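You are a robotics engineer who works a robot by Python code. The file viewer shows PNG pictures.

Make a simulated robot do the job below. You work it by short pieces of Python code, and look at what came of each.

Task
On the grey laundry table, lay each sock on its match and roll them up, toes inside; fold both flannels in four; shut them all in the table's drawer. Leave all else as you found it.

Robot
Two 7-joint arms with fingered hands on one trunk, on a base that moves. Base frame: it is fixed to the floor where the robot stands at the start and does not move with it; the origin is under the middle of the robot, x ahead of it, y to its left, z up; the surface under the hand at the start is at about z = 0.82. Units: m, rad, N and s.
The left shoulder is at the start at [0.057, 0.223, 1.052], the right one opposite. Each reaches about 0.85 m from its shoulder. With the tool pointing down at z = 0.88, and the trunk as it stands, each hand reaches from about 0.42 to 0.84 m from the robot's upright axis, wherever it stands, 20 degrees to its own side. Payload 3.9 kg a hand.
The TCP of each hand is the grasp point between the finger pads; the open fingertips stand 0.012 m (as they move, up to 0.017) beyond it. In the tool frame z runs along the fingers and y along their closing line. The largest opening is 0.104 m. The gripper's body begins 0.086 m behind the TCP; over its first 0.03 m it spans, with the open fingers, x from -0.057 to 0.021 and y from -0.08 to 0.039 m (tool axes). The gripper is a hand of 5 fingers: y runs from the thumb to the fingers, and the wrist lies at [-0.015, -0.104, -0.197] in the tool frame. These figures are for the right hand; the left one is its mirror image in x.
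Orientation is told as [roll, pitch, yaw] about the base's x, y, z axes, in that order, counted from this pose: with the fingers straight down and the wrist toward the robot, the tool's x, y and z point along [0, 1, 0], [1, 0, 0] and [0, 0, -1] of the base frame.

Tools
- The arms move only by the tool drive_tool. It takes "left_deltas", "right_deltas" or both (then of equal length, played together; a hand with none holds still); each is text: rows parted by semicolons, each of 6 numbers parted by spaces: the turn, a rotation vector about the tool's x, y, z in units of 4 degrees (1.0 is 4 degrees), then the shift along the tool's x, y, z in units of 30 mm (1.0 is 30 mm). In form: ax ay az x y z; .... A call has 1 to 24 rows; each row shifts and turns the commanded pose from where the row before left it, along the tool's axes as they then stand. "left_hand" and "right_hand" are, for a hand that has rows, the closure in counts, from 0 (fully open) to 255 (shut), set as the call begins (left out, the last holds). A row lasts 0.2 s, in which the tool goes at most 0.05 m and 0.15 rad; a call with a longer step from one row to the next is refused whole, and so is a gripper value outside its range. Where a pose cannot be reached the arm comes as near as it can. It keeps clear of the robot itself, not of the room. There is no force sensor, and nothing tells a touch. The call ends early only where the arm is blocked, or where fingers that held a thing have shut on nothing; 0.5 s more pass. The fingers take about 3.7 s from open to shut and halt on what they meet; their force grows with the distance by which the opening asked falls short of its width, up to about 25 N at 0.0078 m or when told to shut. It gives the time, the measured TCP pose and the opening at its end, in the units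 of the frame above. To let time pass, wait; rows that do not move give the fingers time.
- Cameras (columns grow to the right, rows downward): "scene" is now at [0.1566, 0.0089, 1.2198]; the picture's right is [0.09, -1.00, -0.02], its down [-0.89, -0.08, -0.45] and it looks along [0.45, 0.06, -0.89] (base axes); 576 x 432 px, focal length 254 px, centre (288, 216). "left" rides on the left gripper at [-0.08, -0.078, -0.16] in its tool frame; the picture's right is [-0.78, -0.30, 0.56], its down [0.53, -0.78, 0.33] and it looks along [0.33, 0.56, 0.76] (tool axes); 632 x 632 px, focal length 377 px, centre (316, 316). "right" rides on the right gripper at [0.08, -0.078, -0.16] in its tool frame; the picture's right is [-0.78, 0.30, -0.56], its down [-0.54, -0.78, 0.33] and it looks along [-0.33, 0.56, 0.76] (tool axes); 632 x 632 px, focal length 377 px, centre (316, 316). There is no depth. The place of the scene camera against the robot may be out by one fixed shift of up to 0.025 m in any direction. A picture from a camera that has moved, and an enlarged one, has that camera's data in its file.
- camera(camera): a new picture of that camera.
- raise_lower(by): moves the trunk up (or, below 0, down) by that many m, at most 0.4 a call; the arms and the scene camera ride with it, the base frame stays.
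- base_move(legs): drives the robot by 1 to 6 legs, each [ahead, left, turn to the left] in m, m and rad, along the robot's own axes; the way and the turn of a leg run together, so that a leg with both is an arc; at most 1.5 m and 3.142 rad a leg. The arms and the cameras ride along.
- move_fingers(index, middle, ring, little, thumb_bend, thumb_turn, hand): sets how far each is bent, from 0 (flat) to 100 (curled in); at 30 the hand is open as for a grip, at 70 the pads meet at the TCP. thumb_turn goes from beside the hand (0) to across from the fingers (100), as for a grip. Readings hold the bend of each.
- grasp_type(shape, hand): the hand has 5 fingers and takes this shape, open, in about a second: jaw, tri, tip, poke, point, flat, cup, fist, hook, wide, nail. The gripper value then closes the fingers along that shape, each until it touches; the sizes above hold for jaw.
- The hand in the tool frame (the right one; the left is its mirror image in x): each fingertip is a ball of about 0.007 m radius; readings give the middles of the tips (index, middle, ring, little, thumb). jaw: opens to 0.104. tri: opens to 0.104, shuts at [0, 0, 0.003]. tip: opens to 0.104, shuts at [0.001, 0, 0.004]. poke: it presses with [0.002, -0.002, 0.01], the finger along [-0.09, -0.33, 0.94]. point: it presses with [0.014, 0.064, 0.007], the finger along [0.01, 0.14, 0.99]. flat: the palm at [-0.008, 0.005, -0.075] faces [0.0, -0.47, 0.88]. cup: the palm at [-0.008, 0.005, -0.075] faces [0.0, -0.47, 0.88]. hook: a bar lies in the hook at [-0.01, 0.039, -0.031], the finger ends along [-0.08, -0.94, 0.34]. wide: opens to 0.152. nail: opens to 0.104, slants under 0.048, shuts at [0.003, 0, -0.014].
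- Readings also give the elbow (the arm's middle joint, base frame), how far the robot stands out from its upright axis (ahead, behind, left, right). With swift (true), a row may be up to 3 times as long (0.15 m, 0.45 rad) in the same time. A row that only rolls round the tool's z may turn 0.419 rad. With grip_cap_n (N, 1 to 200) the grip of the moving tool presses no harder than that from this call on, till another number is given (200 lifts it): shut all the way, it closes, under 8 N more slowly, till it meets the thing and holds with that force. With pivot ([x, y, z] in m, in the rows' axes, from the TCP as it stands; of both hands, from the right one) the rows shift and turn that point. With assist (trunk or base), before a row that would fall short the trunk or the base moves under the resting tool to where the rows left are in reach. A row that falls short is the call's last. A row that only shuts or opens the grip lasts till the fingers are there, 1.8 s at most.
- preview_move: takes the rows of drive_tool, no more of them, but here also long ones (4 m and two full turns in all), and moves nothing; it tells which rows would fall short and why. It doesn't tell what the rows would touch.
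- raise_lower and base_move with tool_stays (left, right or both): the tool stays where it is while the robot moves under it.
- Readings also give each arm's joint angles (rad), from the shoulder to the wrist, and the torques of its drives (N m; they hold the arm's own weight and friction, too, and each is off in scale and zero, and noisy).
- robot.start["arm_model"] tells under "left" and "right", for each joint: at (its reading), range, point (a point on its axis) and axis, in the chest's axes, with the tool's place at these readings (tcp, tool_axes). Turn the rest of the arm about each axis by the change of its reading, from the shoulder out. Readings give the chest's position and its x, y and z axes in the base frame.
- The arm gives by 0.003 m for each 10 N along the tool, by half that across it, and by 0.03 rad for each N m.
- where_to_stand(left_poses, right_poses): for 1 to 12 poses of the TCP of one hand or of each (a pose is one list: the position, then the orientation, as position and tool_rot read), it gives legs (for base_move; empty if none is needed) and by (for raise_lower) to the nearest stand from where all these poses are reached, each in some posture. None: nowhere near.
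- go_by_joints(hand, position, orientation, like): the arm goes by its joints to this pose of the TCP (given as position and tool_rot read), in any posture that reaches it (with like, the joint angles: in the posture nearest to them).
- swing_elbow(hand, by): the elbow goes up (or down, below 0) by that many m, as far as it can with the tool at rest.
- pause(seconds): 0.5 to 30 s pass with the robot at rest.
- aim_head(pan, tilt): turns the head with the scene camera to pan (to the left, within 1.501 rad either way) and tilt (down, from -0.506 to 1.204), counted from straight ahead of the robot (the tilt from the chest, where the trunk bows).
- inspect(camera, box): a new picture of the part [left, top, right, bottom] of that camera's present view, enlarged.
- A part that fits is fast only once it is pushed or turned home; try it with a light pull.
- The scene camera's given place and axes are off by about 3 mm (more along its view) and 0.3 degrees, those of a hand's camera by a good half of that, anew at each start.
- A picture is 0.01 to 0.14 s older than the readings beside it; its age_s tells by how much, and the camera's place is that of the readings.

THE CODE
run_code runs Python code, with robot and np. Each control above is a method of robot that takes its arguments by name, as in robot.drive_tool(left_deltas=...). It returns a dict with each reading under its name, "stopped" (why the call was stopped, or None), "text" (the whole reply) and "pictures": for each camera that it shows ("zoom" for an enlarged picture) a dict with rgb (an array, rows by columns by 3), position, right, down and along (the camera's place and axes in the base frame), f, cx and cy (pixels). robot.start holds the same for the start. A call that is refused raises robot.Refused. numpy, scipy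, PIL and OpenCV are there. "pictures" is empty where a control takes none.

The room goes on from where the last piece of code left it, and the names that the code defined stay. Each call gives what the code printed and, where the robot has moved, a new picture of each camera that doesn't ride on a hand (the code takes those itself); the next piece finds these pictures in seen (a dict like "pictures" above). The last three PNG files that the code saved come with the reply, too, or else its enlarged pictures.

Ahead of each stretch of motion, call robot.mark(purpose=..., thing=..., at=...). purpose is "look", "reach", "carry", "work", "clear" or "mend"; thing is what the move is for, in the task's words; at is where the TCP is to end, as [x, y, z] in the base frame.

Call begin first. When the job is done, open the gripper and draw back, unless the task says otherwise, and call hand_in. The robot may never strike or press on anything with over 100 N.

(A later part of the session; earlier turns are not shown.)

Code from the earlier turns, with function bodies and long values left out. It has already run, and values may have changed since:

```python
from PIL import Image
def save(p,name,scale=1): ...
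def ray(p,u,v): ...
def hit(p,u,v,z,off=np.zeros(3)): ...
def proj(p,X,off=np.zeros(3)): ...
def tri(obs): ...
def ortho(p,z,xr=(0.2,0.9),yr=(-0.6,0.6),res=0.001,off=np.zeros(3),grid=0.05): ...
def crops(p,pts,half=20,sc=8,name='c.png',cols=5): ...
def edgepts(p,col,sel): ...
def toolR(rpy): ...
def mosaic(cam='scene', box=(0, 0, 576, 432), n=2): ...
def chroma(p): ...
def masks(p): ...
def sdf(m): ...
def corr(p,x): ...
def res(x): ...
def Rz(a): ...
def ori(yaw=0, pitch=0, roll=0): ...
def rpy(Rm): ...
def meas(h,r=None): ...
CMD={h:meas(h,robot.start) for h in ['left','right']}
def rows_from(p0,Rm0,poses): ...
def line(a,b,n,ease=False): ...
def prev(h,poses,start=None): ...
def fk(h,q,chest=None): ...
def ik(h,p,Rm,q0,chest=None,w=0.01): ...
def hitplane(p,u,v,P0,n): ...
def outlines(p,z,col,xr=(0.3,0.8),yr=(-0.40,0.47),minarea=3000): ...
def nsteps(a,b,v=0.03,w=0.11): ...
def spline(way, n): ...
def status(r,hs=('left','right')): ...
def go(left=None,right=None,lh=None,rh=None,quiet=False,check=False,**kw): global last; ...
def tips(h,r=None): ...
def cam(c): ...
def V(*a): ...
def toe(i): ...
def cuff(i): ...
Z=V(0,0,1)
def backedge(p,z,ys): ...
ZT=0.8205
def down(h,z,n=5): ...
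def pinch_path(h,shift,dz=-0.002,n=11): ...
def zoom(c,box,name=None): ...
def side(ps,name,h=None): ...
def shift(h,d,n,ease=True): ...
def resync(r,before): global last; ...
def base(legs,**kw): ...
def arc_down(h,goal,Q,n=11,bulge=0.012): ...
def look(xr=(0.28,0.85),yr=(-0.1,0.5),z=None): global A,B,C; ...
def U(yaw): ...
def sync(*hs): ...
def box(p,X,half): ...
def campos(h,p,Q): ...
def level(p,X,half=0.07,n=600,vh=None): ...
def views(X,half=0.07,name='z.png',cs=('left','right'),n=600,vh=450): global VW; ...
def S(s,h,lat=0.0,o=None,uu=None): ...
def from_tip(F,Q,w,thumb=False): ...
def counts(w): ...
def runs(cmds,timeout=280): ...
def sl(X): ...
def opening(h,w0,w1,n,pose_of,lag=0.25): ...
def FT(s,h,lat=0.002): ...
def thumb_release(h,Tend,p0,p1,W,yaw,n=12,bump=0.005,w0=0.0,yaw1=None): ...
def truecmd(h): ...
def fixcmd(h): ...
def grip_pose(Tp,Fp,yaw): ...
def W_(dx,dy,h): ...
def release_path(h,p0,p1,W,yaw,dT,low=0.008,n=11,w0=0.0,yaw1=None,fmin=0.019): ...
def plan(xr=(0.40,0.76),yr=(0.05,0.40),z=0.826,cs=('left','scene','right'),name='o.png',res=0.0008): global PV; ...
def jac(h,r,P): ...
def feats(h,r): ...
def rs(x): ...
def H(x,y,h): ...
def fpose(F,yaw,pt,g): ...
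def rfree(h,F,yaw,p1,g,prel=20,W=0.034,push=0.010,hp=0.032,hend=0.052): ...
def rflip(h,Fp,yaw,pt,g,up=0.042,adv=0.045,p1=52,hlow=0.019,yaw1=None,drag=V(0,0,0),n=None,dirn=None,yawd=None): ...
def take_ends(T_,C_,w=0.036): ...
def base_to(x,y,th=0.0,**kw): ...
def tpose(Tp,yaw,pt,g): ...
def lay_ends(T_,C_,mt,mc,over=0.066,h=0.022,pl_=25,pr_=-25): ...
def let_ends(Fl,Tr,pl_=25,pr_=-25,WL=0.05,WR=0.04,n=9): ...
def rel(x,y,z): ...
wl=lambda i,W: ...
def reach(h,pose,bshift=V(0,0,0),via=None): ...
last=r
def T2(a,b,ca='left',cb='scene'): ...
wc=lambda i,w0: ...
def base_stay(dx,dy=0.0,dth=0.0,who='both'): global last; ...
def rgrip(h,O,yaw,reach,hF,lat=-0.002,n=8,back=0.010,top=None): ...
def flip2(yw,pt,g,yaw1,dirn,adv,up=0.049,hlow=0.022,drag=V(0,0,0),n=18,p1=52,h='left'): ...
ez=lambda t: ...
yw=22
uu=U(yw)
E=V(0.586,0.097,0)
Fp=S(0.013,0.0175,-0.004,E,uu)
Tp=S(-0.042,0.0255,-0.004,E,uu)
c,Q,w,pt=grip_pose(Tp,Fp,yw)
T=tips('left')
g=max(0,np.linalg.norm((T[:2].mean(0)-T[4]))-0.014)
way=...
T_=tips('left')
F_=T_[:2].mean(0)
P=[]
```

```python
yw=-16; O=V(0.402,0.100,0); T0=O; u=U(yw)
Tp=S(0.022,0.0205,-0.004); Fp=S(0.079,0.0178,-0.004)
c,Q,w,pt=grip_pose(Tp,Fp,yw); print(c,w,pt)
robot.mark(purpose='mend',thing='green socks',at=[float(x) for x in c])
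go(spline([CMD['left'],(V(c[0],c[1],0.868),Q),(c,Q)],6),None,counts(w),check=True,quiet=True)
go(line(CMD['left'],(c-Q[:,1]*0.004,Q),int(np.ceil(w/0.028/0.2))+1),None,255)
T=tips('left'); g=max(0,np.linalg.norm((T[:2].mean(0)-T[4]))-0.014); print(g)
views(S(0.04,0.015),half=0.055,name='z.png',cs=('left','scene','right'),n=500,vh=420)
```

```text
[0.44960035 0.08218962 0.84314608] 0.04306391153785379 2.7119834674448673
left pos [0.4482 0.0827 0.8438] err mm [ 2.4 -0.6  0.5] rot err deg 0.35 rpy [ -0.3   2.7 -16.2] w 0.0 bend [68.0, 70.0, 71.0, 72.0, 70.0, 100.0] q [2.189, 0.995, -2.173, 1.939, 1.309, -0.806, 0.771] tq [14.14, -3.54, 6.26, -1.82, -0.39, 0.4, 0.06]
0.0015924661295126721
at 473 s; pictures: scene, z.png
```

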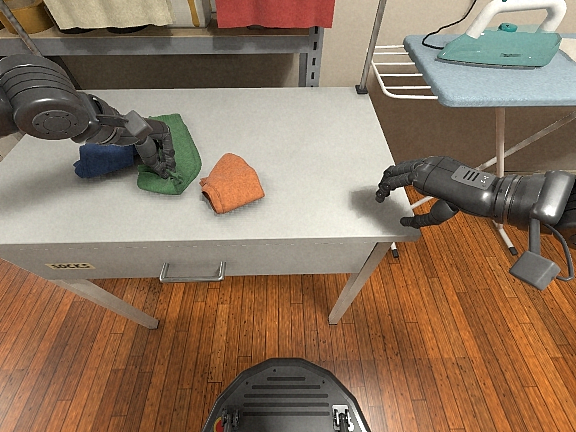

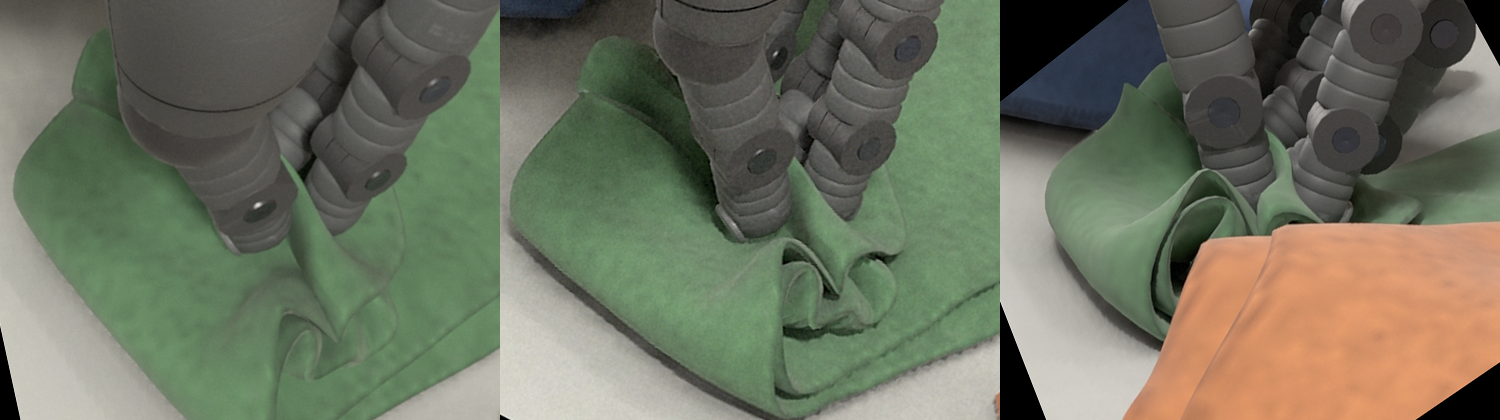

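```python
robot.mark(purpose='mend',thing='green socks',at=[0.335,0.122,0.845])
way=[CMD['left'],tpose(S(0.030,0.050,-0.004),-17,0,g),tpose(S(-0.012,0.056,-0.002),-19,-4,g),tpose(S(-0.050,0.036,0.001),-21,-8,g),tpose(S(-0.066,0.016,0.003),-22,-10,g)]
go(spline(way,11),check=True,quiet=True)
views(S(-0.02,0.015),half=0.07,name='z.png',cs=('left','scene','right'),n=500,vh=420)
plan(xr=(0.28,0.70),yr=(-0.04,0.22),z=0.83,cs=('left','scene'),res=0.0005)
```

```text
at 475 s; pictures: scene, z.png, o.png
```

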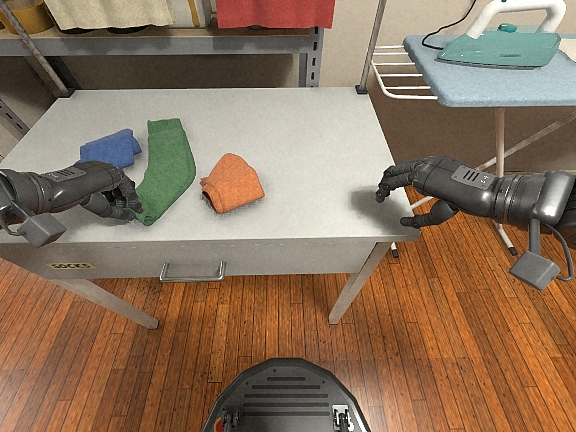

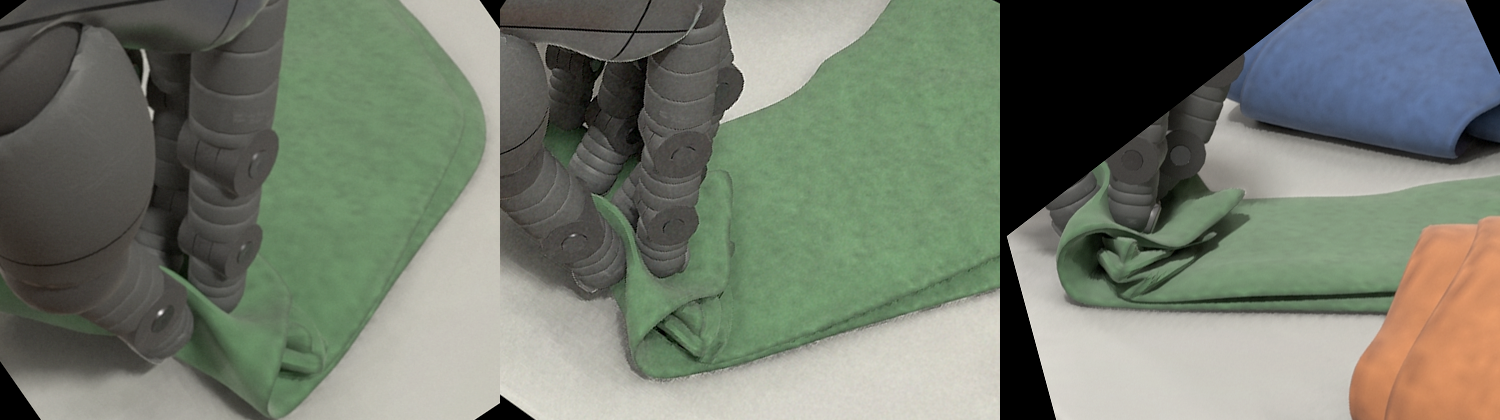

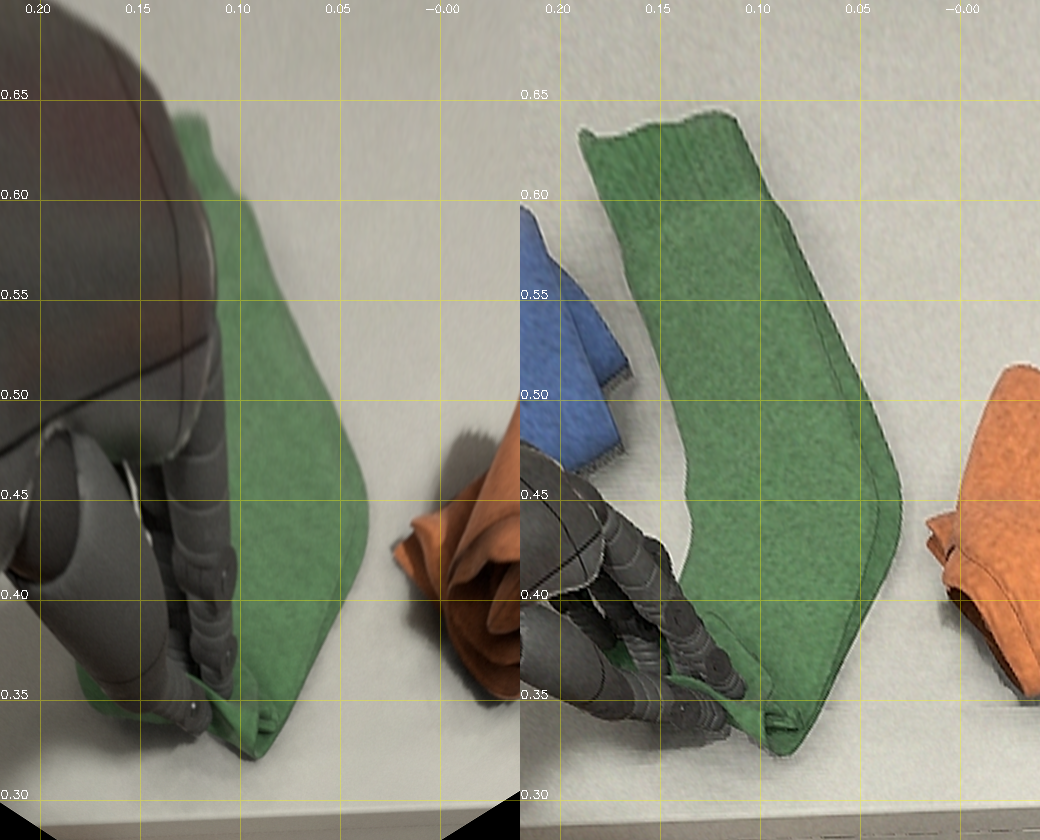

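```python
robot.mark(purpose='work',thing='green socks',at=[0.40,0.09,0.85])
yw=-22; yaw1=-16; T0=V(0.335,0.125,0); u=U(-24)
Fe=flip2(yw,-10,g,yaw1,-23,0.054,up=0.043,hlow=0.019,n=16)
print(Fe,last['left_bend'])
views(S(0.05,0.015),half=0.06,name='z.png',cs=('left','scene','right'),n=500,vh=420)
plan(xr=(0.28,0.70),yr=(-0.04,0.22),z=0.83,cs=('left','scene'),res=0.0006)
```

```text
[0.40348935 0.09415902 0.8395    ] [68.0, 70.0, 72.0, 72.0, 70.0, 100.0]
at 480 s; pictures: scene, z.png, o.png
```

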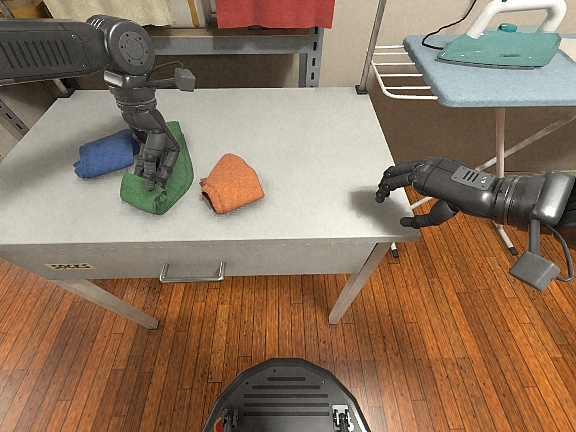

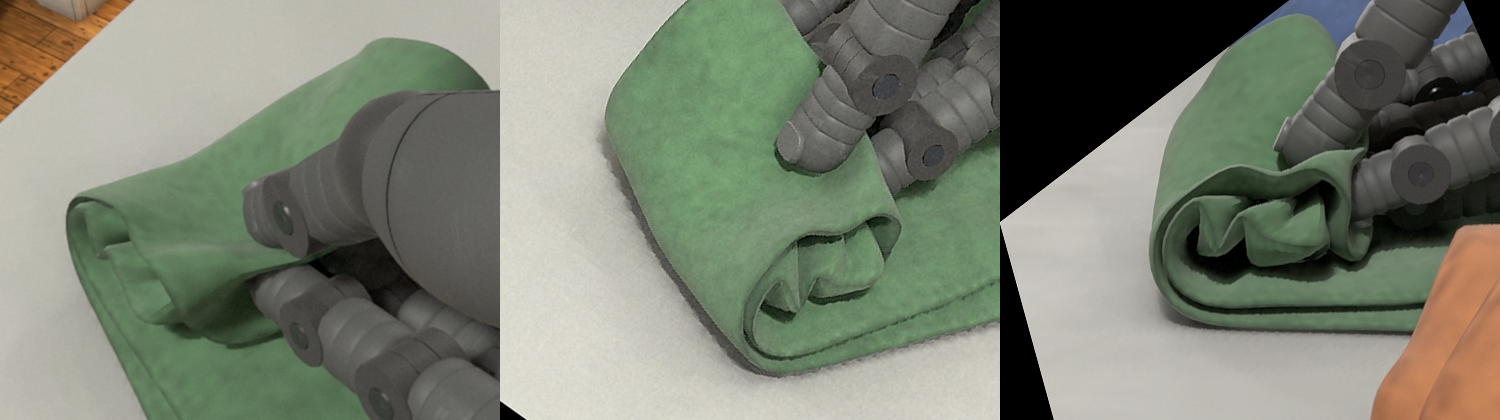

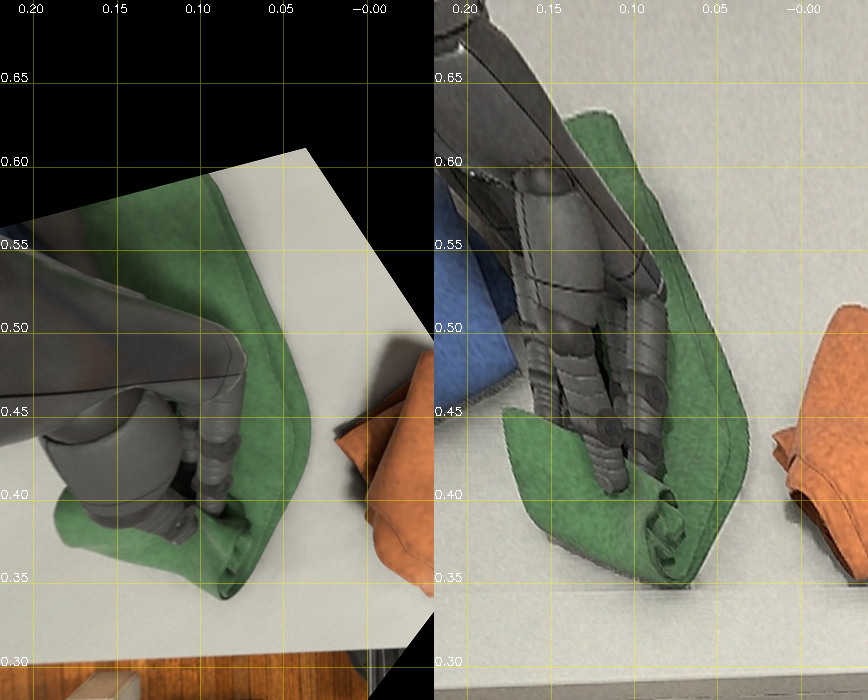

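```python
views(V(0.40,0.095,0.832),half=0.028,name='z.png',cs=('left','scene','right'),n=520,vh=460)
im=np.asarray(Image.open('z.png')).astype(float); Image.fromarray((255*(im/255)**0.6).astype(np.uint8)).save('z.png')
```

```text
at 480 s; pictures: z.png
```

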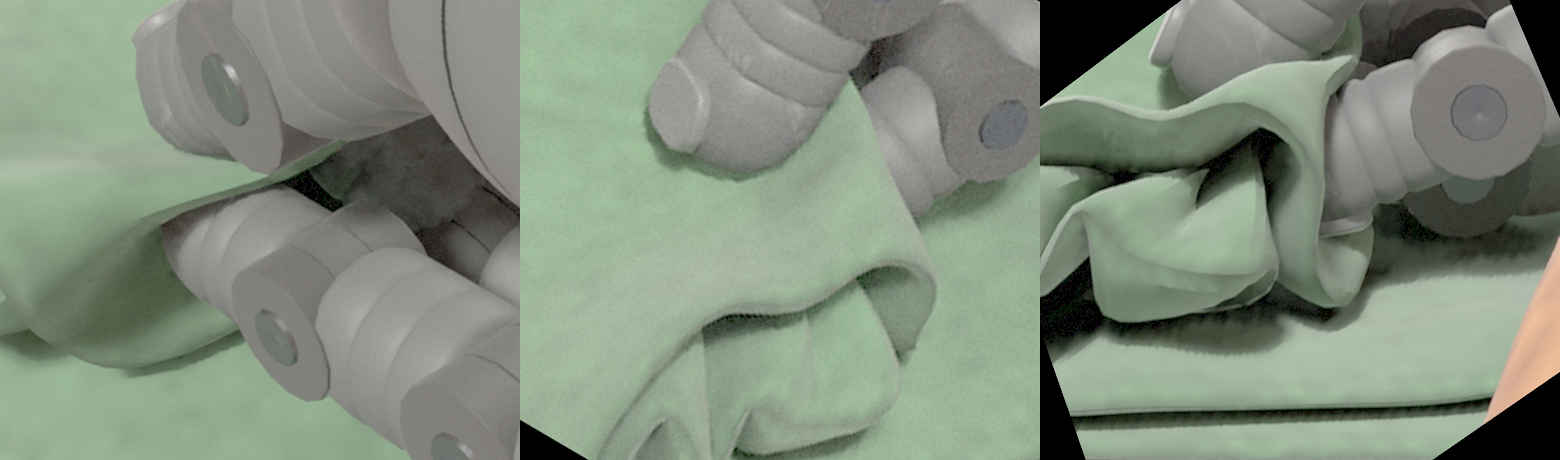

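```python
uu=U(-18); B_=V(Fe[0],Fe[1],ZT); Fe=B_+uu*0.021+Z*0.0185; yaw1=-12
go(spline([CMD['left'],fpose(B_+uu*0.004+Z*0.027,-15,52,g),fpose(B_+uu*0.016+Z*0.026,-13,53,g),fpose(Fe,yaw1,53,g)],6),check=True,quiet=True)
views(V(0.405,0.092,0.835),half=0.04,name='z.png',cs=('left','scene','right'),n=520,vh=460)
im=np.asarray(Image.open('z.png')).astype(float); Image.fromarray((255*(im/255)**0.7).astype(np.uint8)).save('z.png')
```

```text
at 482 s; pictures: scene, z.png
```

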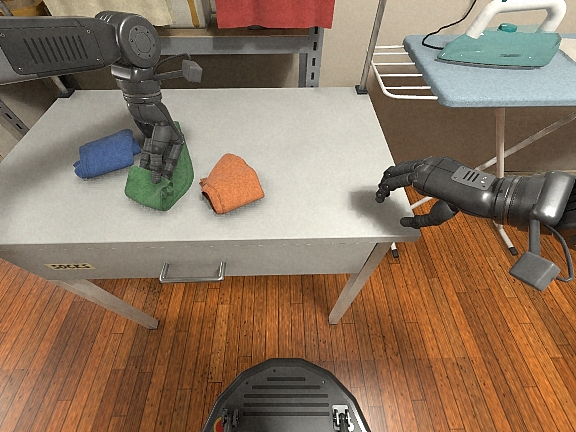

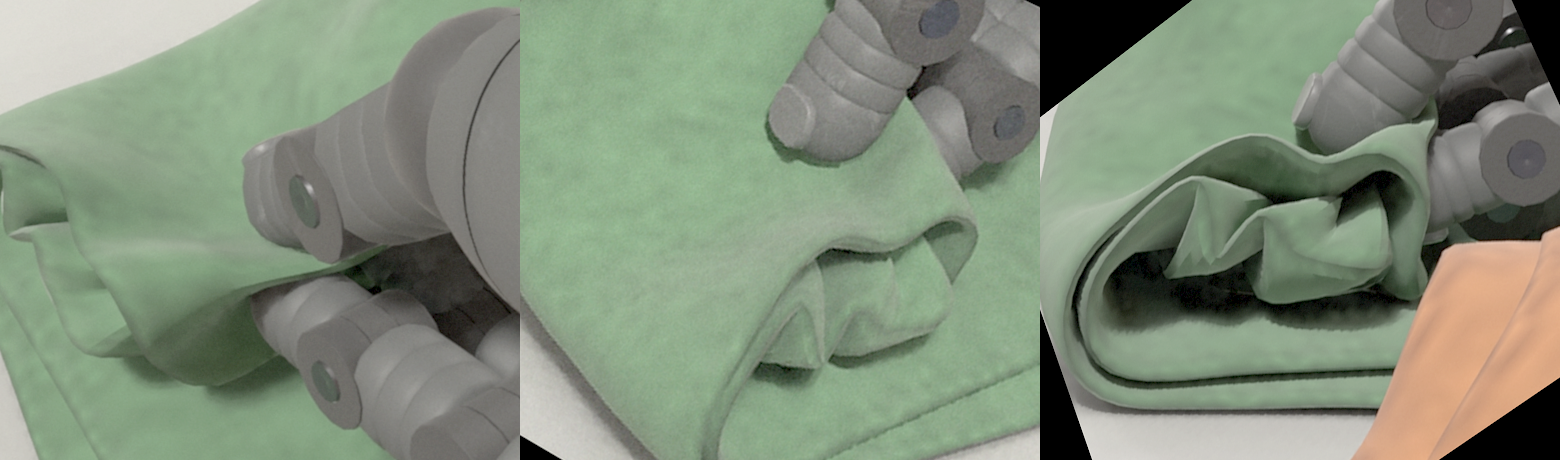

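```python
P=release_path('left',53,-4,0.040,yaw1,U(yaw1)*0.000+Z*0.026,low=0.008,n=11,w0=g,fmin=0.0185)
go(P,None,counts(0.040),check=True,quiet=True)
print(tips('left').round(3))
views(V(0.405,0.092,0.835),half=0.05,name='z.png',cs=('left','scene','right'),n=520,vh=460)
plan(xr=(0.30,0.68),yr=(-0.04,0.22),z=0.83,cs=('left','scene'),res=0.0006)
```

```text
[[0.473 0.071 0.882]
 [0.476 0.087 0.882]
 [0.481 0.103 0.888]
 [0.484 0.117 0.899]
 [0.421 0.086 0.88 ]]
at 485 s; pictures: scene, z.png, o.png
```

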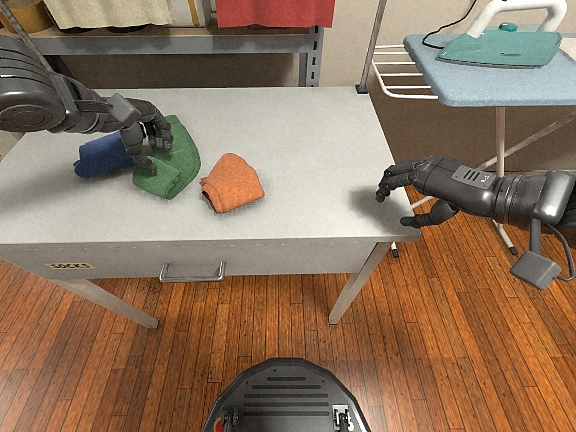

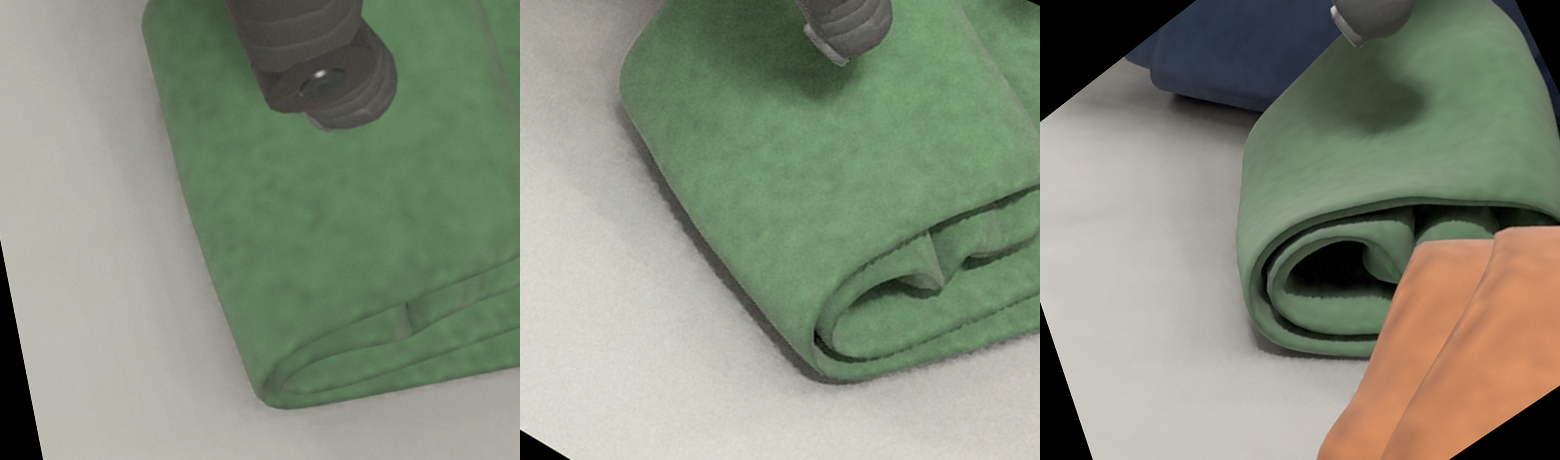

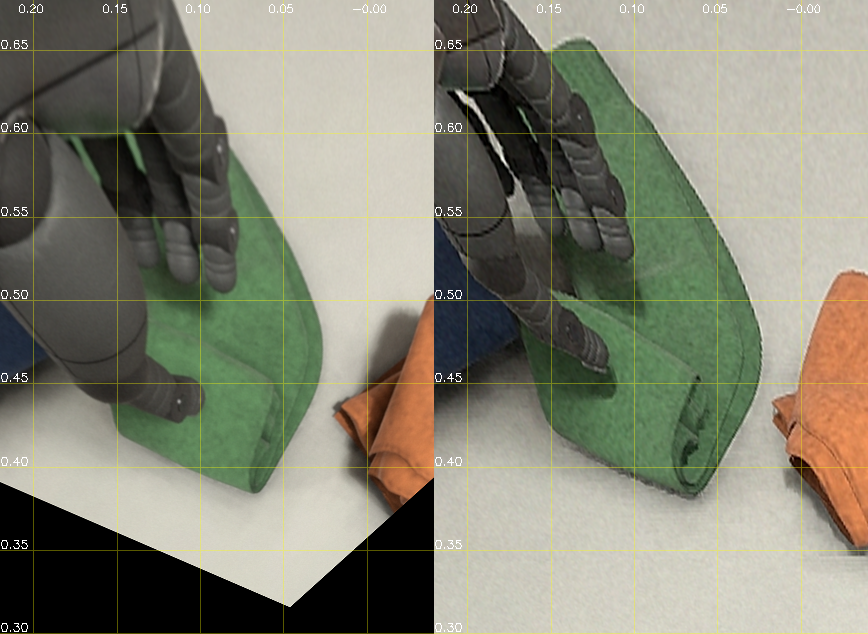

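```python
views(V(0.45,0.065,0.835),half=0.03,name='z.png',cs=('left','scene','right'),n=520,vh=460)
im=np.asarray(Image.open('z.png')).astype(float); Image.fromarray((255*(im/255)**0.7).astype(np.uint8)).save('z.png')
views(V(0.46,0.10,0.835),half=0.06,name='z0.png',cs=('left','scene','right'),n=520,vh=460)
```

```text
at 485 s; pictures: z.png, z0.png
```

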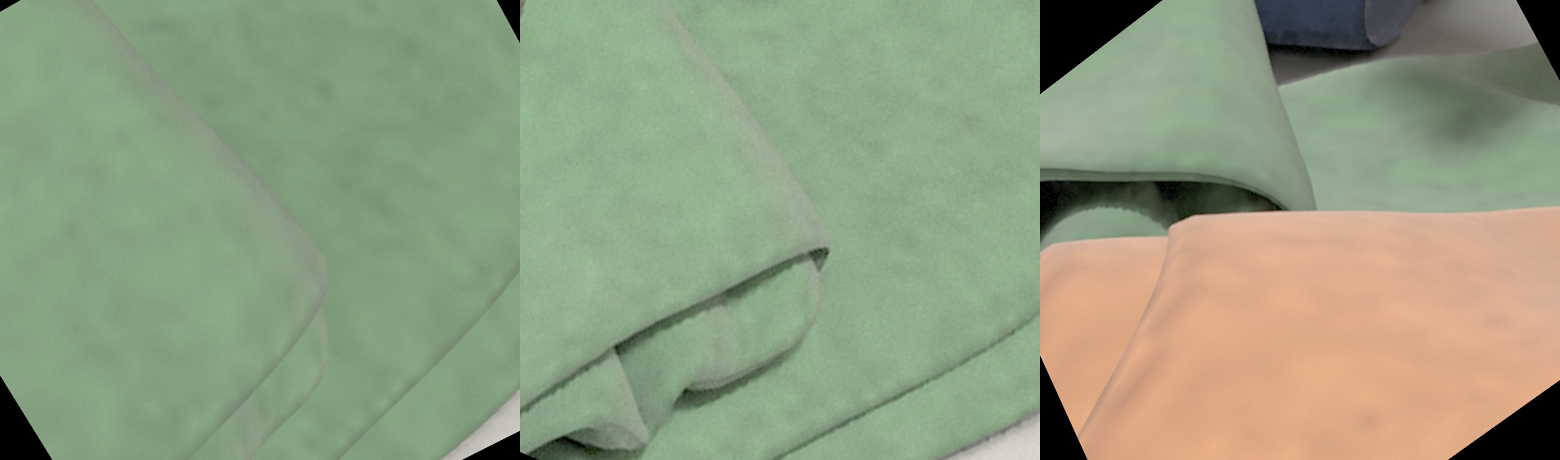

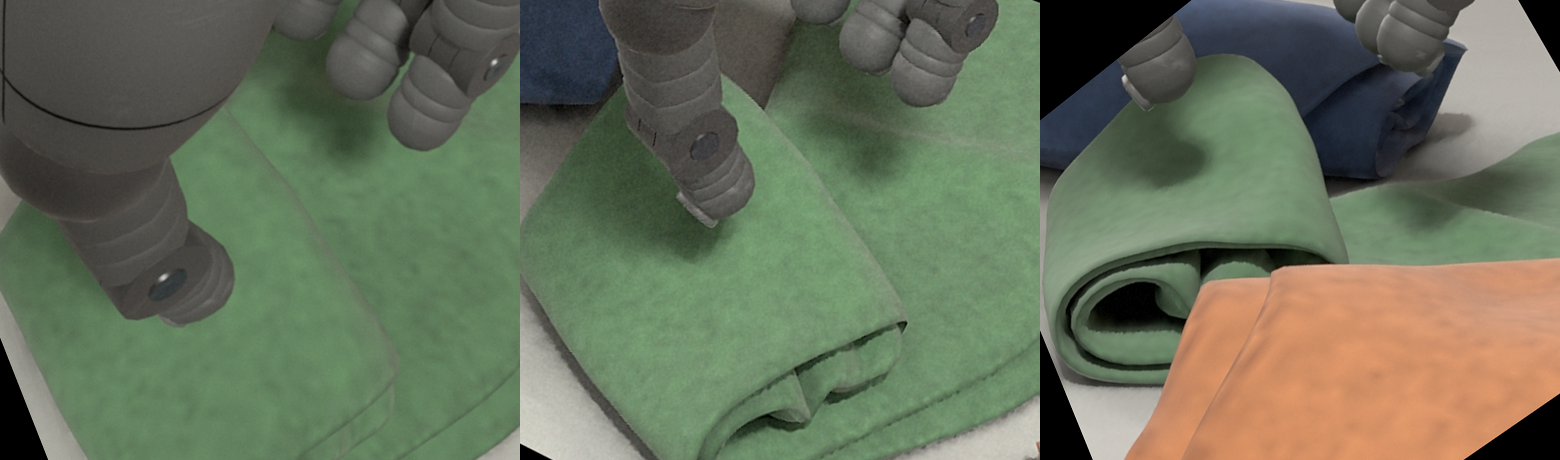

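```python
robot.mark(purpose='reach',thing='green socks',at=[0.425,0.085,0.843])
base_stay(0.085,0.028,0.0,who='left')
plan(xr=(0.33,0.68),yr=(-0.04,0.22),z=0.83,cs=('left','scene'),res=0.0006)
status(last)
```

```text
base [0.0073, -0.1353, 0.01] None [0.4461, 0.0815, 0.8848] [0.4178, -0.3138, 0.8765]
left pos [0.4461 0.0815 0.8848] err mm [-0.6 -0.3 -0.2] rot err deg 0.0 rpy [  0.1  -4.  -11.9] w 0.0405 bend [55.0, 54.0, 55.0, 55.0, 55.0, 100.0] q [2.274, 1.155, -2.094, 2.367, 1.047, -1.033, 1.159] tq [10.9, -5.07, 5.88, -2.27, -0.68, 0.49, 0.06]
right pos [ 0.4178 -0.3138  0.8765] err mm [-1.   0.3  0.1] rot err deg 0.06 rpy [ -0.2 -23.   46. ] w 0.0402 bend [55.0, 55.0, 55.0, 55.0, 55.0, 100.0] q [2.19, 1.466, -2.201, 2.423, -2.04, 0.401, -2.723] tq [8.61, -4.13, 3.85, 0.24, -0.2, -0.88, 0.13]
at 488 s; pictures: scene, o.png
```

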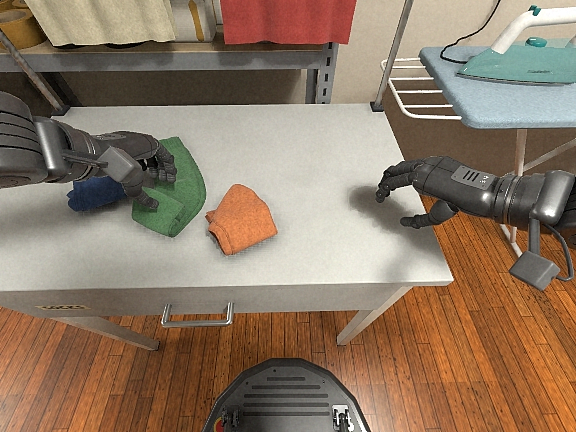

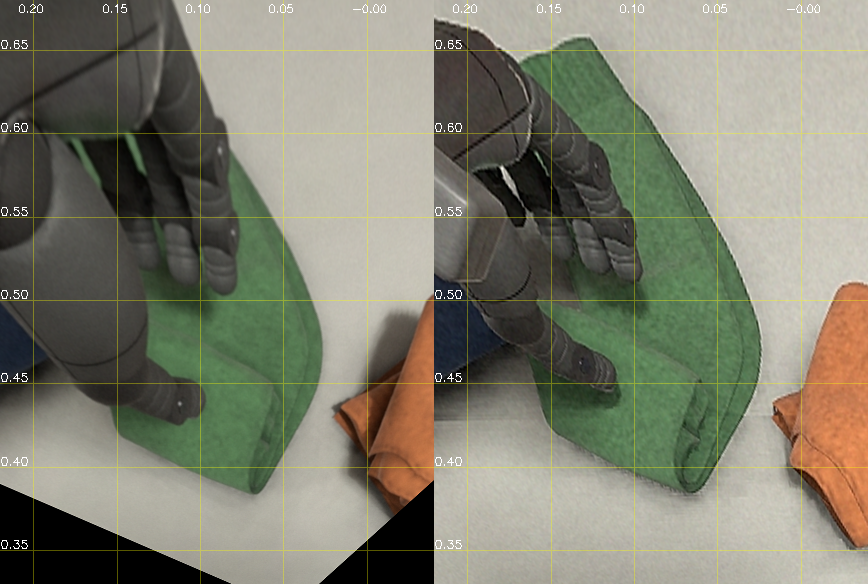

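```python
O=V(0.403,0.106,0); yw=-20; T0=O; u=U(yw)
Fp,pt,g=rgrip('left',O,yw,0.043,0.0195,lat=-0.010,top=0.878,back=0.011)
views(S(0.035,0.015),half=0.055,name='z0.png',cs=('left','scene'))
```

```text
left hand would fall short: row 4 (row 4: joint 4 at its end (1 is at the shoulder); short by 0.004 m and 0.017 rad; another posture of the arm reaches the last pose; with assist the robot looks for a place from which the rows are in reach)
left fingertips at the last pose, as now bent (base frame): [[0.437, 0.076, 0.839], [0.443, 0.092, 0.839], [0.449, 0.108, 0.843], [0.452, 0.122, 0.855], [0.389, 0.1, 0.828]]
Traceback (most recent call last):
  File "code173", line 2, in <module>
    Fp,pt,g=rgrip('left',O,yw,0.043,0.0195,lat=-0.010,top=0.878,back=0.011)
            ~~~~~^^^^^^^^^^^^^^^^^^^^^^^^^^^^^^^^^^^^^^^^^^^^^^^^^^^^^^^^^^
  File "code120", line 8, in rgrip
    go(**{h:spline(way,n),k:counts(w)},check=True,quiet=True)
    ~~^^^^^^^^^^^^^^^^^^^^^^^^^^^^^^^^^^^^^^^^^^^^^^^^^^^^^^^
  File "code12", line 27, in go
    if 'fall short' in t: print(t); raise RuntimeError('would fall short')
                                    ^^^^^^^^^^^^^^^^^^^^^^^^^^^^^^^^^^^^^^
RuntimeError: would fall short
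at 488 s; pictures: scene
```

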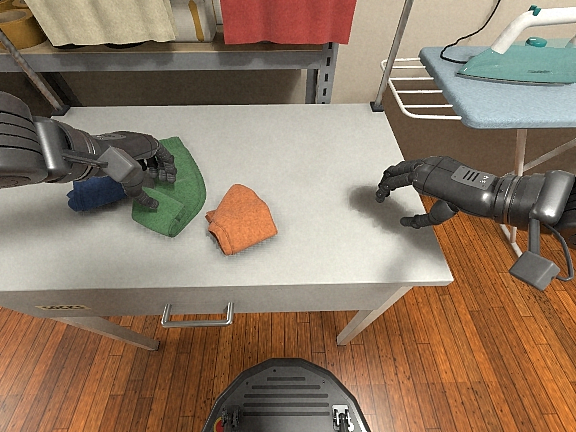

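```python
def rgrip(h,O,yaw,reach,hF,lat=-0.002,n=8,back=0.010,top=None,ptop=None):
    uu=U(yaw); Tp=S(-back,0.0073,lat,O,uu); Fp=S(reach,hF,lat,O,uu)
    c,Q,w,pt=grip_pose(Tp,Fp,yaw)
    top=top or max(CMD[h][0][2]-0.004,c[2]+0.028)
    way=[CMD[h],(V(c[0],c[1],top)-uu*0.003,Q if ptop is None else ori(yaw,ptop)),(c,Q)]
    n=max(n,int(np.ceil(1.3*sum(nsteps(way[i],way[i+1]) for i in range(2)))))
    k='lh' if h=='left' else 'rh'
    go(**{h:spline(way,n),k:counts(w)},check=True,quiet=True)
    go(**{h:line(CMD[h],(c+Q[:,1]*(w-0.008)/2,Q),int(np.ceil(w/0.028/0.2))+1),k:255},quiet=True)
    T=tips(h); g=np.linalg.norm((T[:2].mean(0)-T[4]))-0.014
    print('grip w',round(w,3),'pitch',round(pt),'gap',round(g,4),'width',last[h+'_width'],'bend',last[h+'_bend'])
    return Fp,pt,max(g,0.0)
Fp,pt,g=rgrip('left',O,yw,0.043,0.0190,lat=-0.010,top=0.874,back=0.011,ptop=-6)
views(S(0.035,0.015),half=0.055,name='z0.png',cs=('left','scene'))
```

```text
grip w 0.041 pitch -12 gap 0.0046 width 0.0 bend [67.0, 70.0, 71.0, 72.0, 70.0, 100.0]
at 492 s; pictures: scene, z0.png
```

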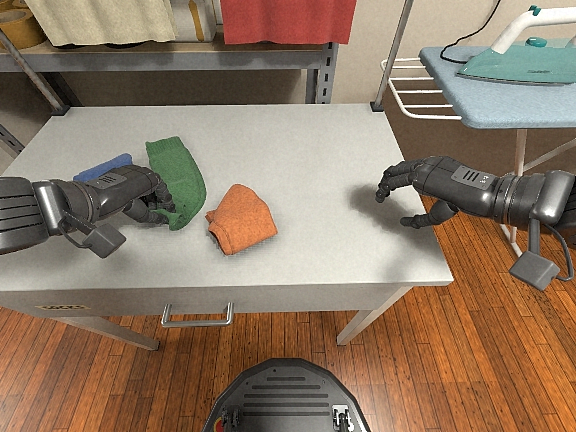

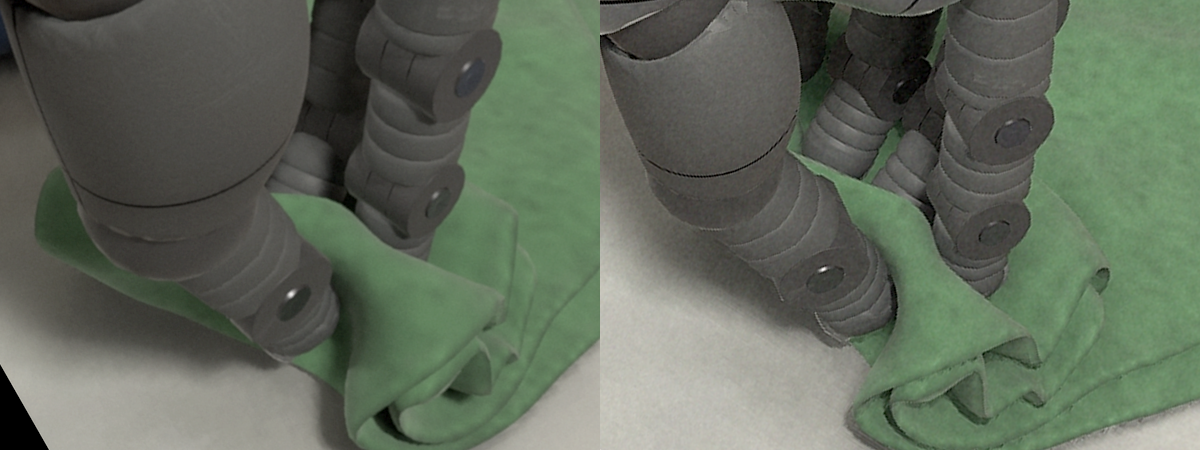

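```python
robot.mark(purpose='work',thing='green socks',at=[0.495,0.07,0.85])
yaw1=4
Fe=flip2(yw,pt,g,yaw1,-9,0.057,up=0.045,hlow=0.0205,n=17)
print(Fe,last['left_bend'])
views(S(0.07,0.015),half=0.06,name='z0.png',cs=('left','scene'))
plan(xr=(0.35,0.70),yr=(-0.04,0.24),z=0.83,cs=('left','scene'),res=0.0006)
```

```text
[0.49482664 0.07351018 0.841     ] [68.0, 70.0, 72.0, 72.0, 70.0, 100.0]
at 497 s; pictures: scene, z0.png, o.png
```

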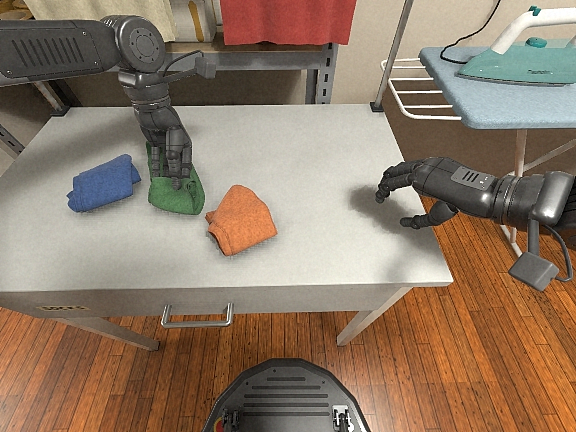

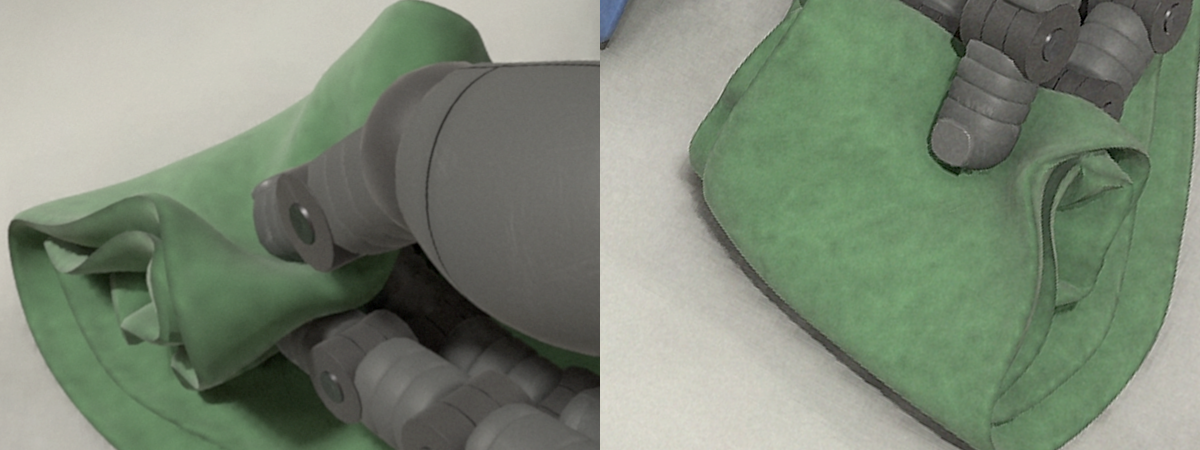

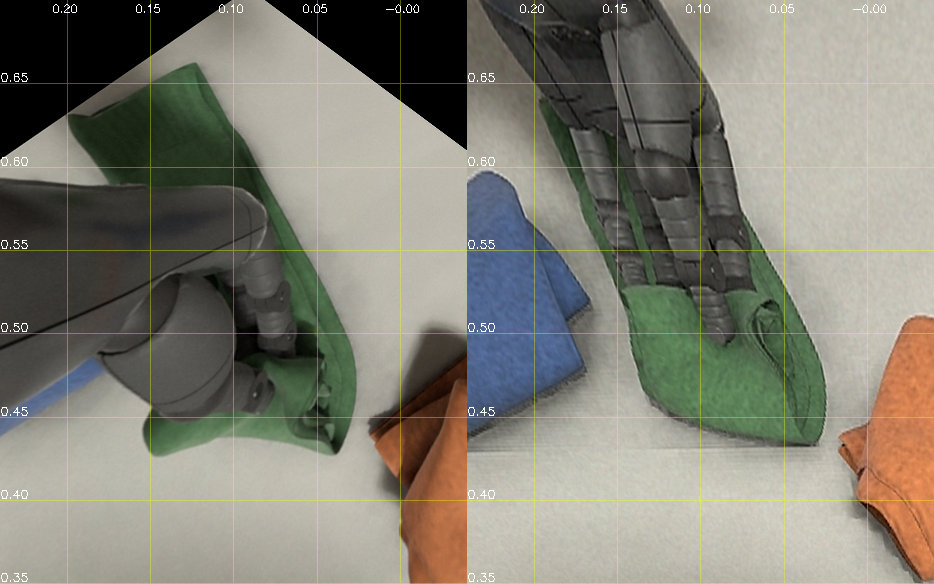

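```python
rfree('left',Fe,yaw1,52,g,prel=40,push=0.016,hp=0.034,hend=0.062)
views(V(0.48,0.07,0.84),half=0.055,name='z.png',cs=('left','scene','right'),n=520,vh=460)
plan(xr=(0.35,0.70),yr=(-0.04,0.24),z=0.83,cs=('left','scene'),res=0.0006)
```

```text
at 502 s; pictures: scene, z.png, o.png
```

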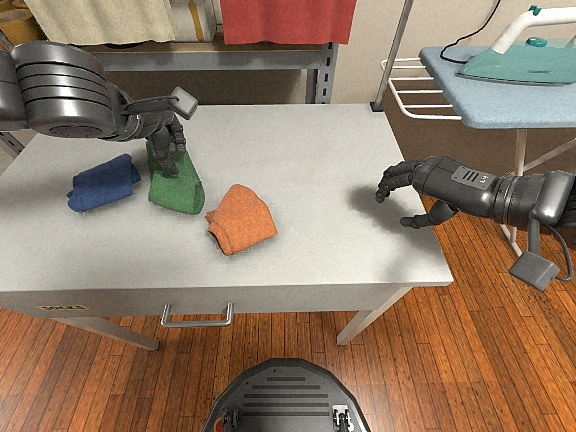

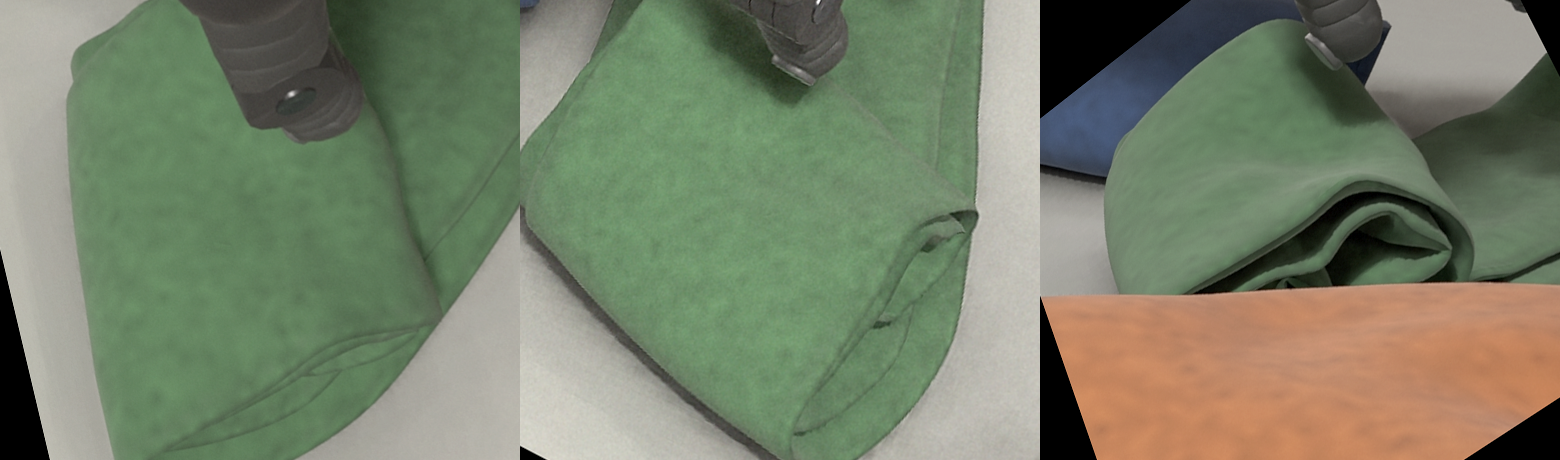

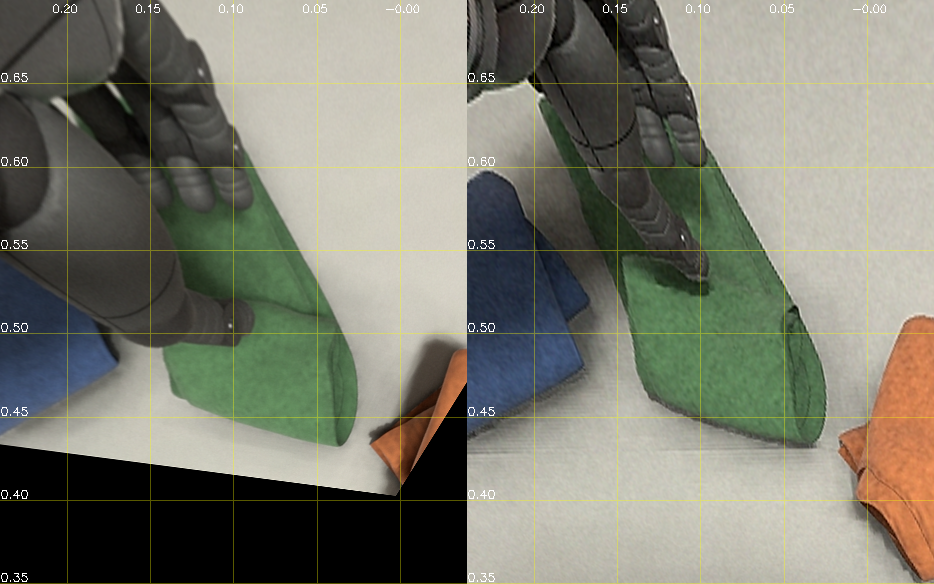

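```python
O=V(0.446,0.082,0); yw=-12; T0=O; u=U(yw)
robot.mark(purpose='reach',thing='green socks',at=[0.47,0.068,0.845])
Fp,pt,g=rgrip('left',O,yw,0.047,0.0210,lat=-0.008,top=0.884,back=0.011,ptop=-9)
views(S(0.035,0.015),half=0.055,name='z0.png',cs=('left','scene'))
p,Q=CMD['left']; F0=p+Q@V(0,g/2+0.007,0.004); B_=V(F0[0],F0[1],ZT); uu=U(22); yaw1=22
Fe=B_+uu*0.076+Z*0.022
robot.mark(purpose='work',thing='green socks',at=[float(Fe[0]),float(Fe[1]),0.852])
way=[CMD['left'],fpose(B_+uu*0.005+Z*0.036,-8,pt+24,g),fpose(B_+uu*0.026+Z*0.041,4,36,g),fpose(B_+uu*0.050+Z*0.030,15,49,g),fpose(Fe,yaw1,53,g)]
go(spline(way,18),check=True,quiet=True)
print(Fe,last['left_bend'])
views(V(0.53,0.07,0.84),half=0.06,name='z.png',cs=('left','scene','right'),n=520,vh=460)
plan(xr=(0.38,0.70),yr=(-0.04,0.24),z=0.83,cs=('left','scene'),res=0.0006)
```

```text
grip w 0.046 pitch -13 gap 0.0069 width 0.0 bend [69.0, 70.0, 71.0, 72.0, 66.0, 100.0]
[0.56036422 0.09296052 0.8425    ] [69.0, 71.0, 72.0, 72.0, 67.0, 100.0]
at 512 s; pictures: scene, z0.png, z.png, o.png
```

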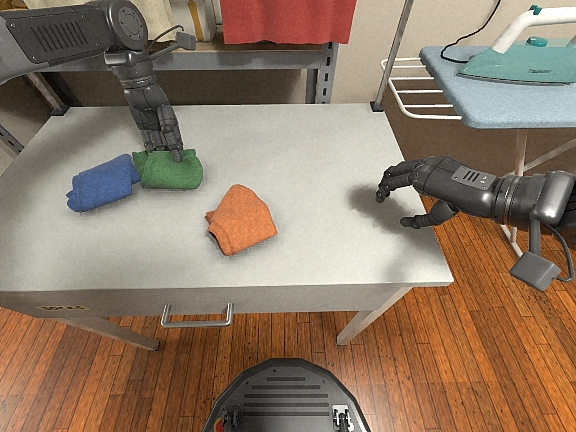

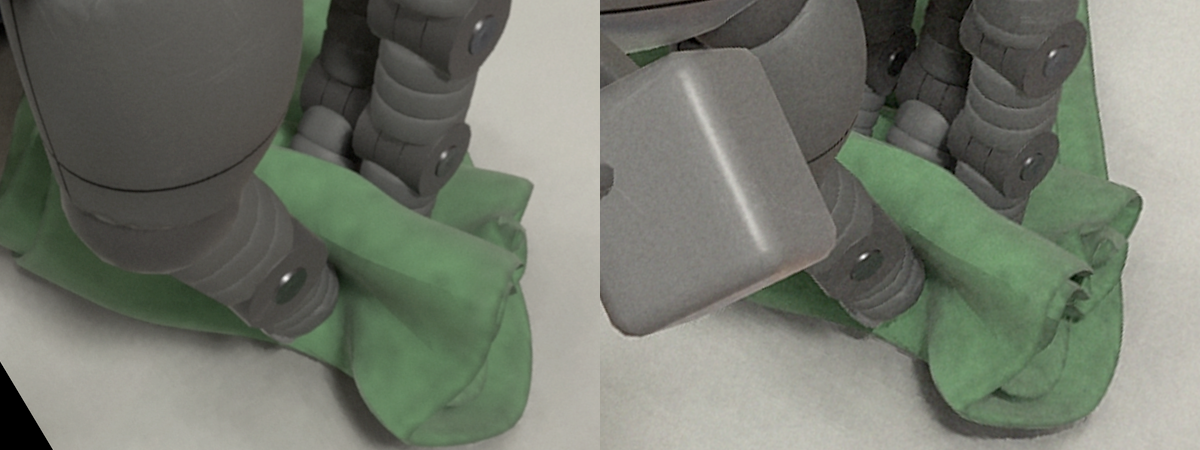

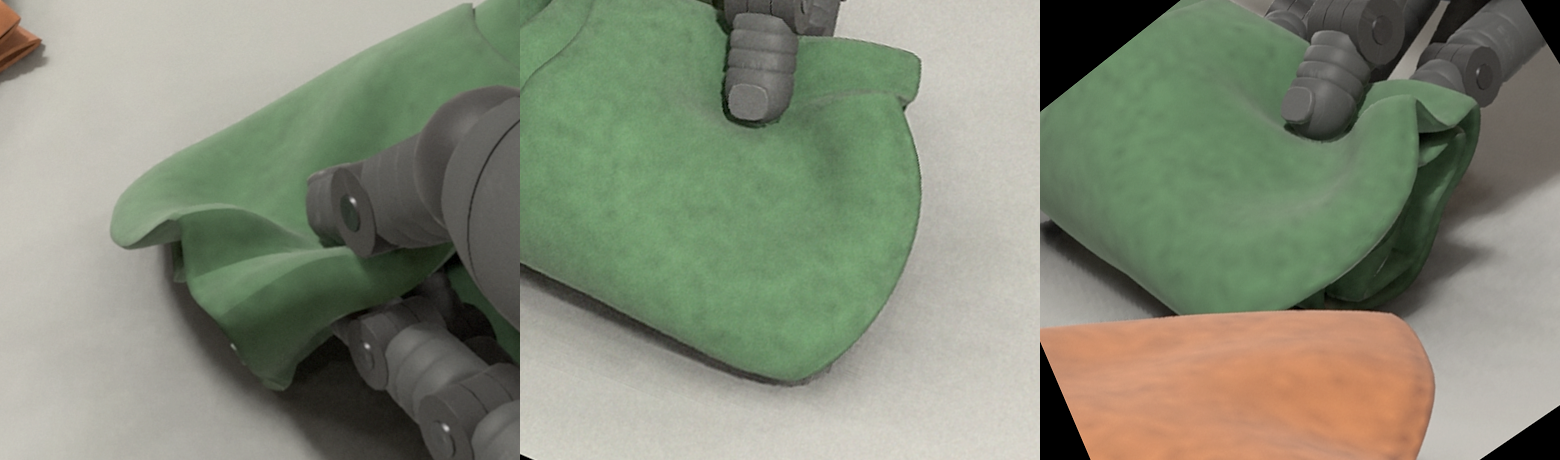

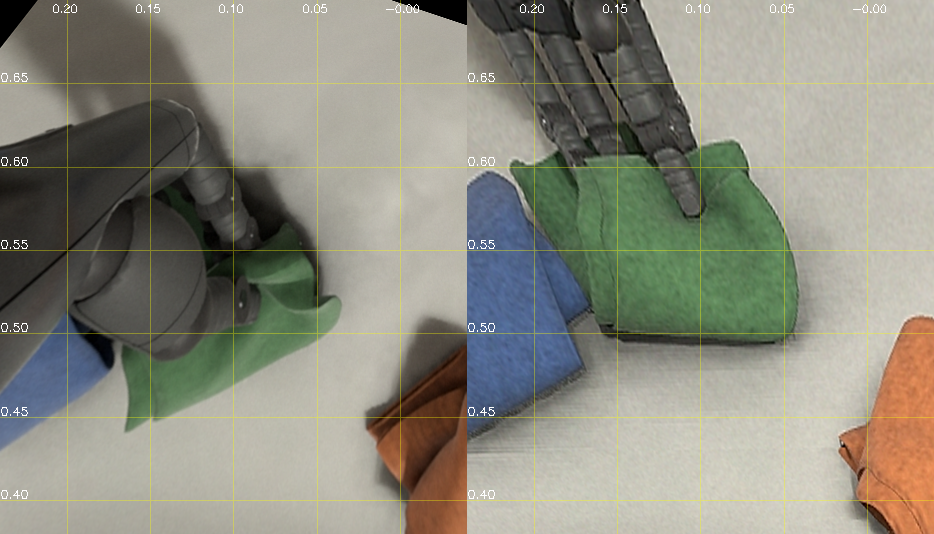

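```python
P=release_path('left',53,-4,0.044,yaw1,U(yaw1)*0.004+Z*0.024,low=0.011,n=11,w0=g,fmin=0.026)
go(P,None,counts(0.044),check=True,quiet=True)
views(V(0.535,0.075,0.84),half=0.06,name='z.png',cs=('left','scene','right'),n=520,vh=460)
plan(xr=(0.42,0.70),yr=(-0.02,0.26),z=0.83,cs=('left','scene'),res=0.0005)
```

```text
at 514 s; pictures: scene, z.png, o.png
```

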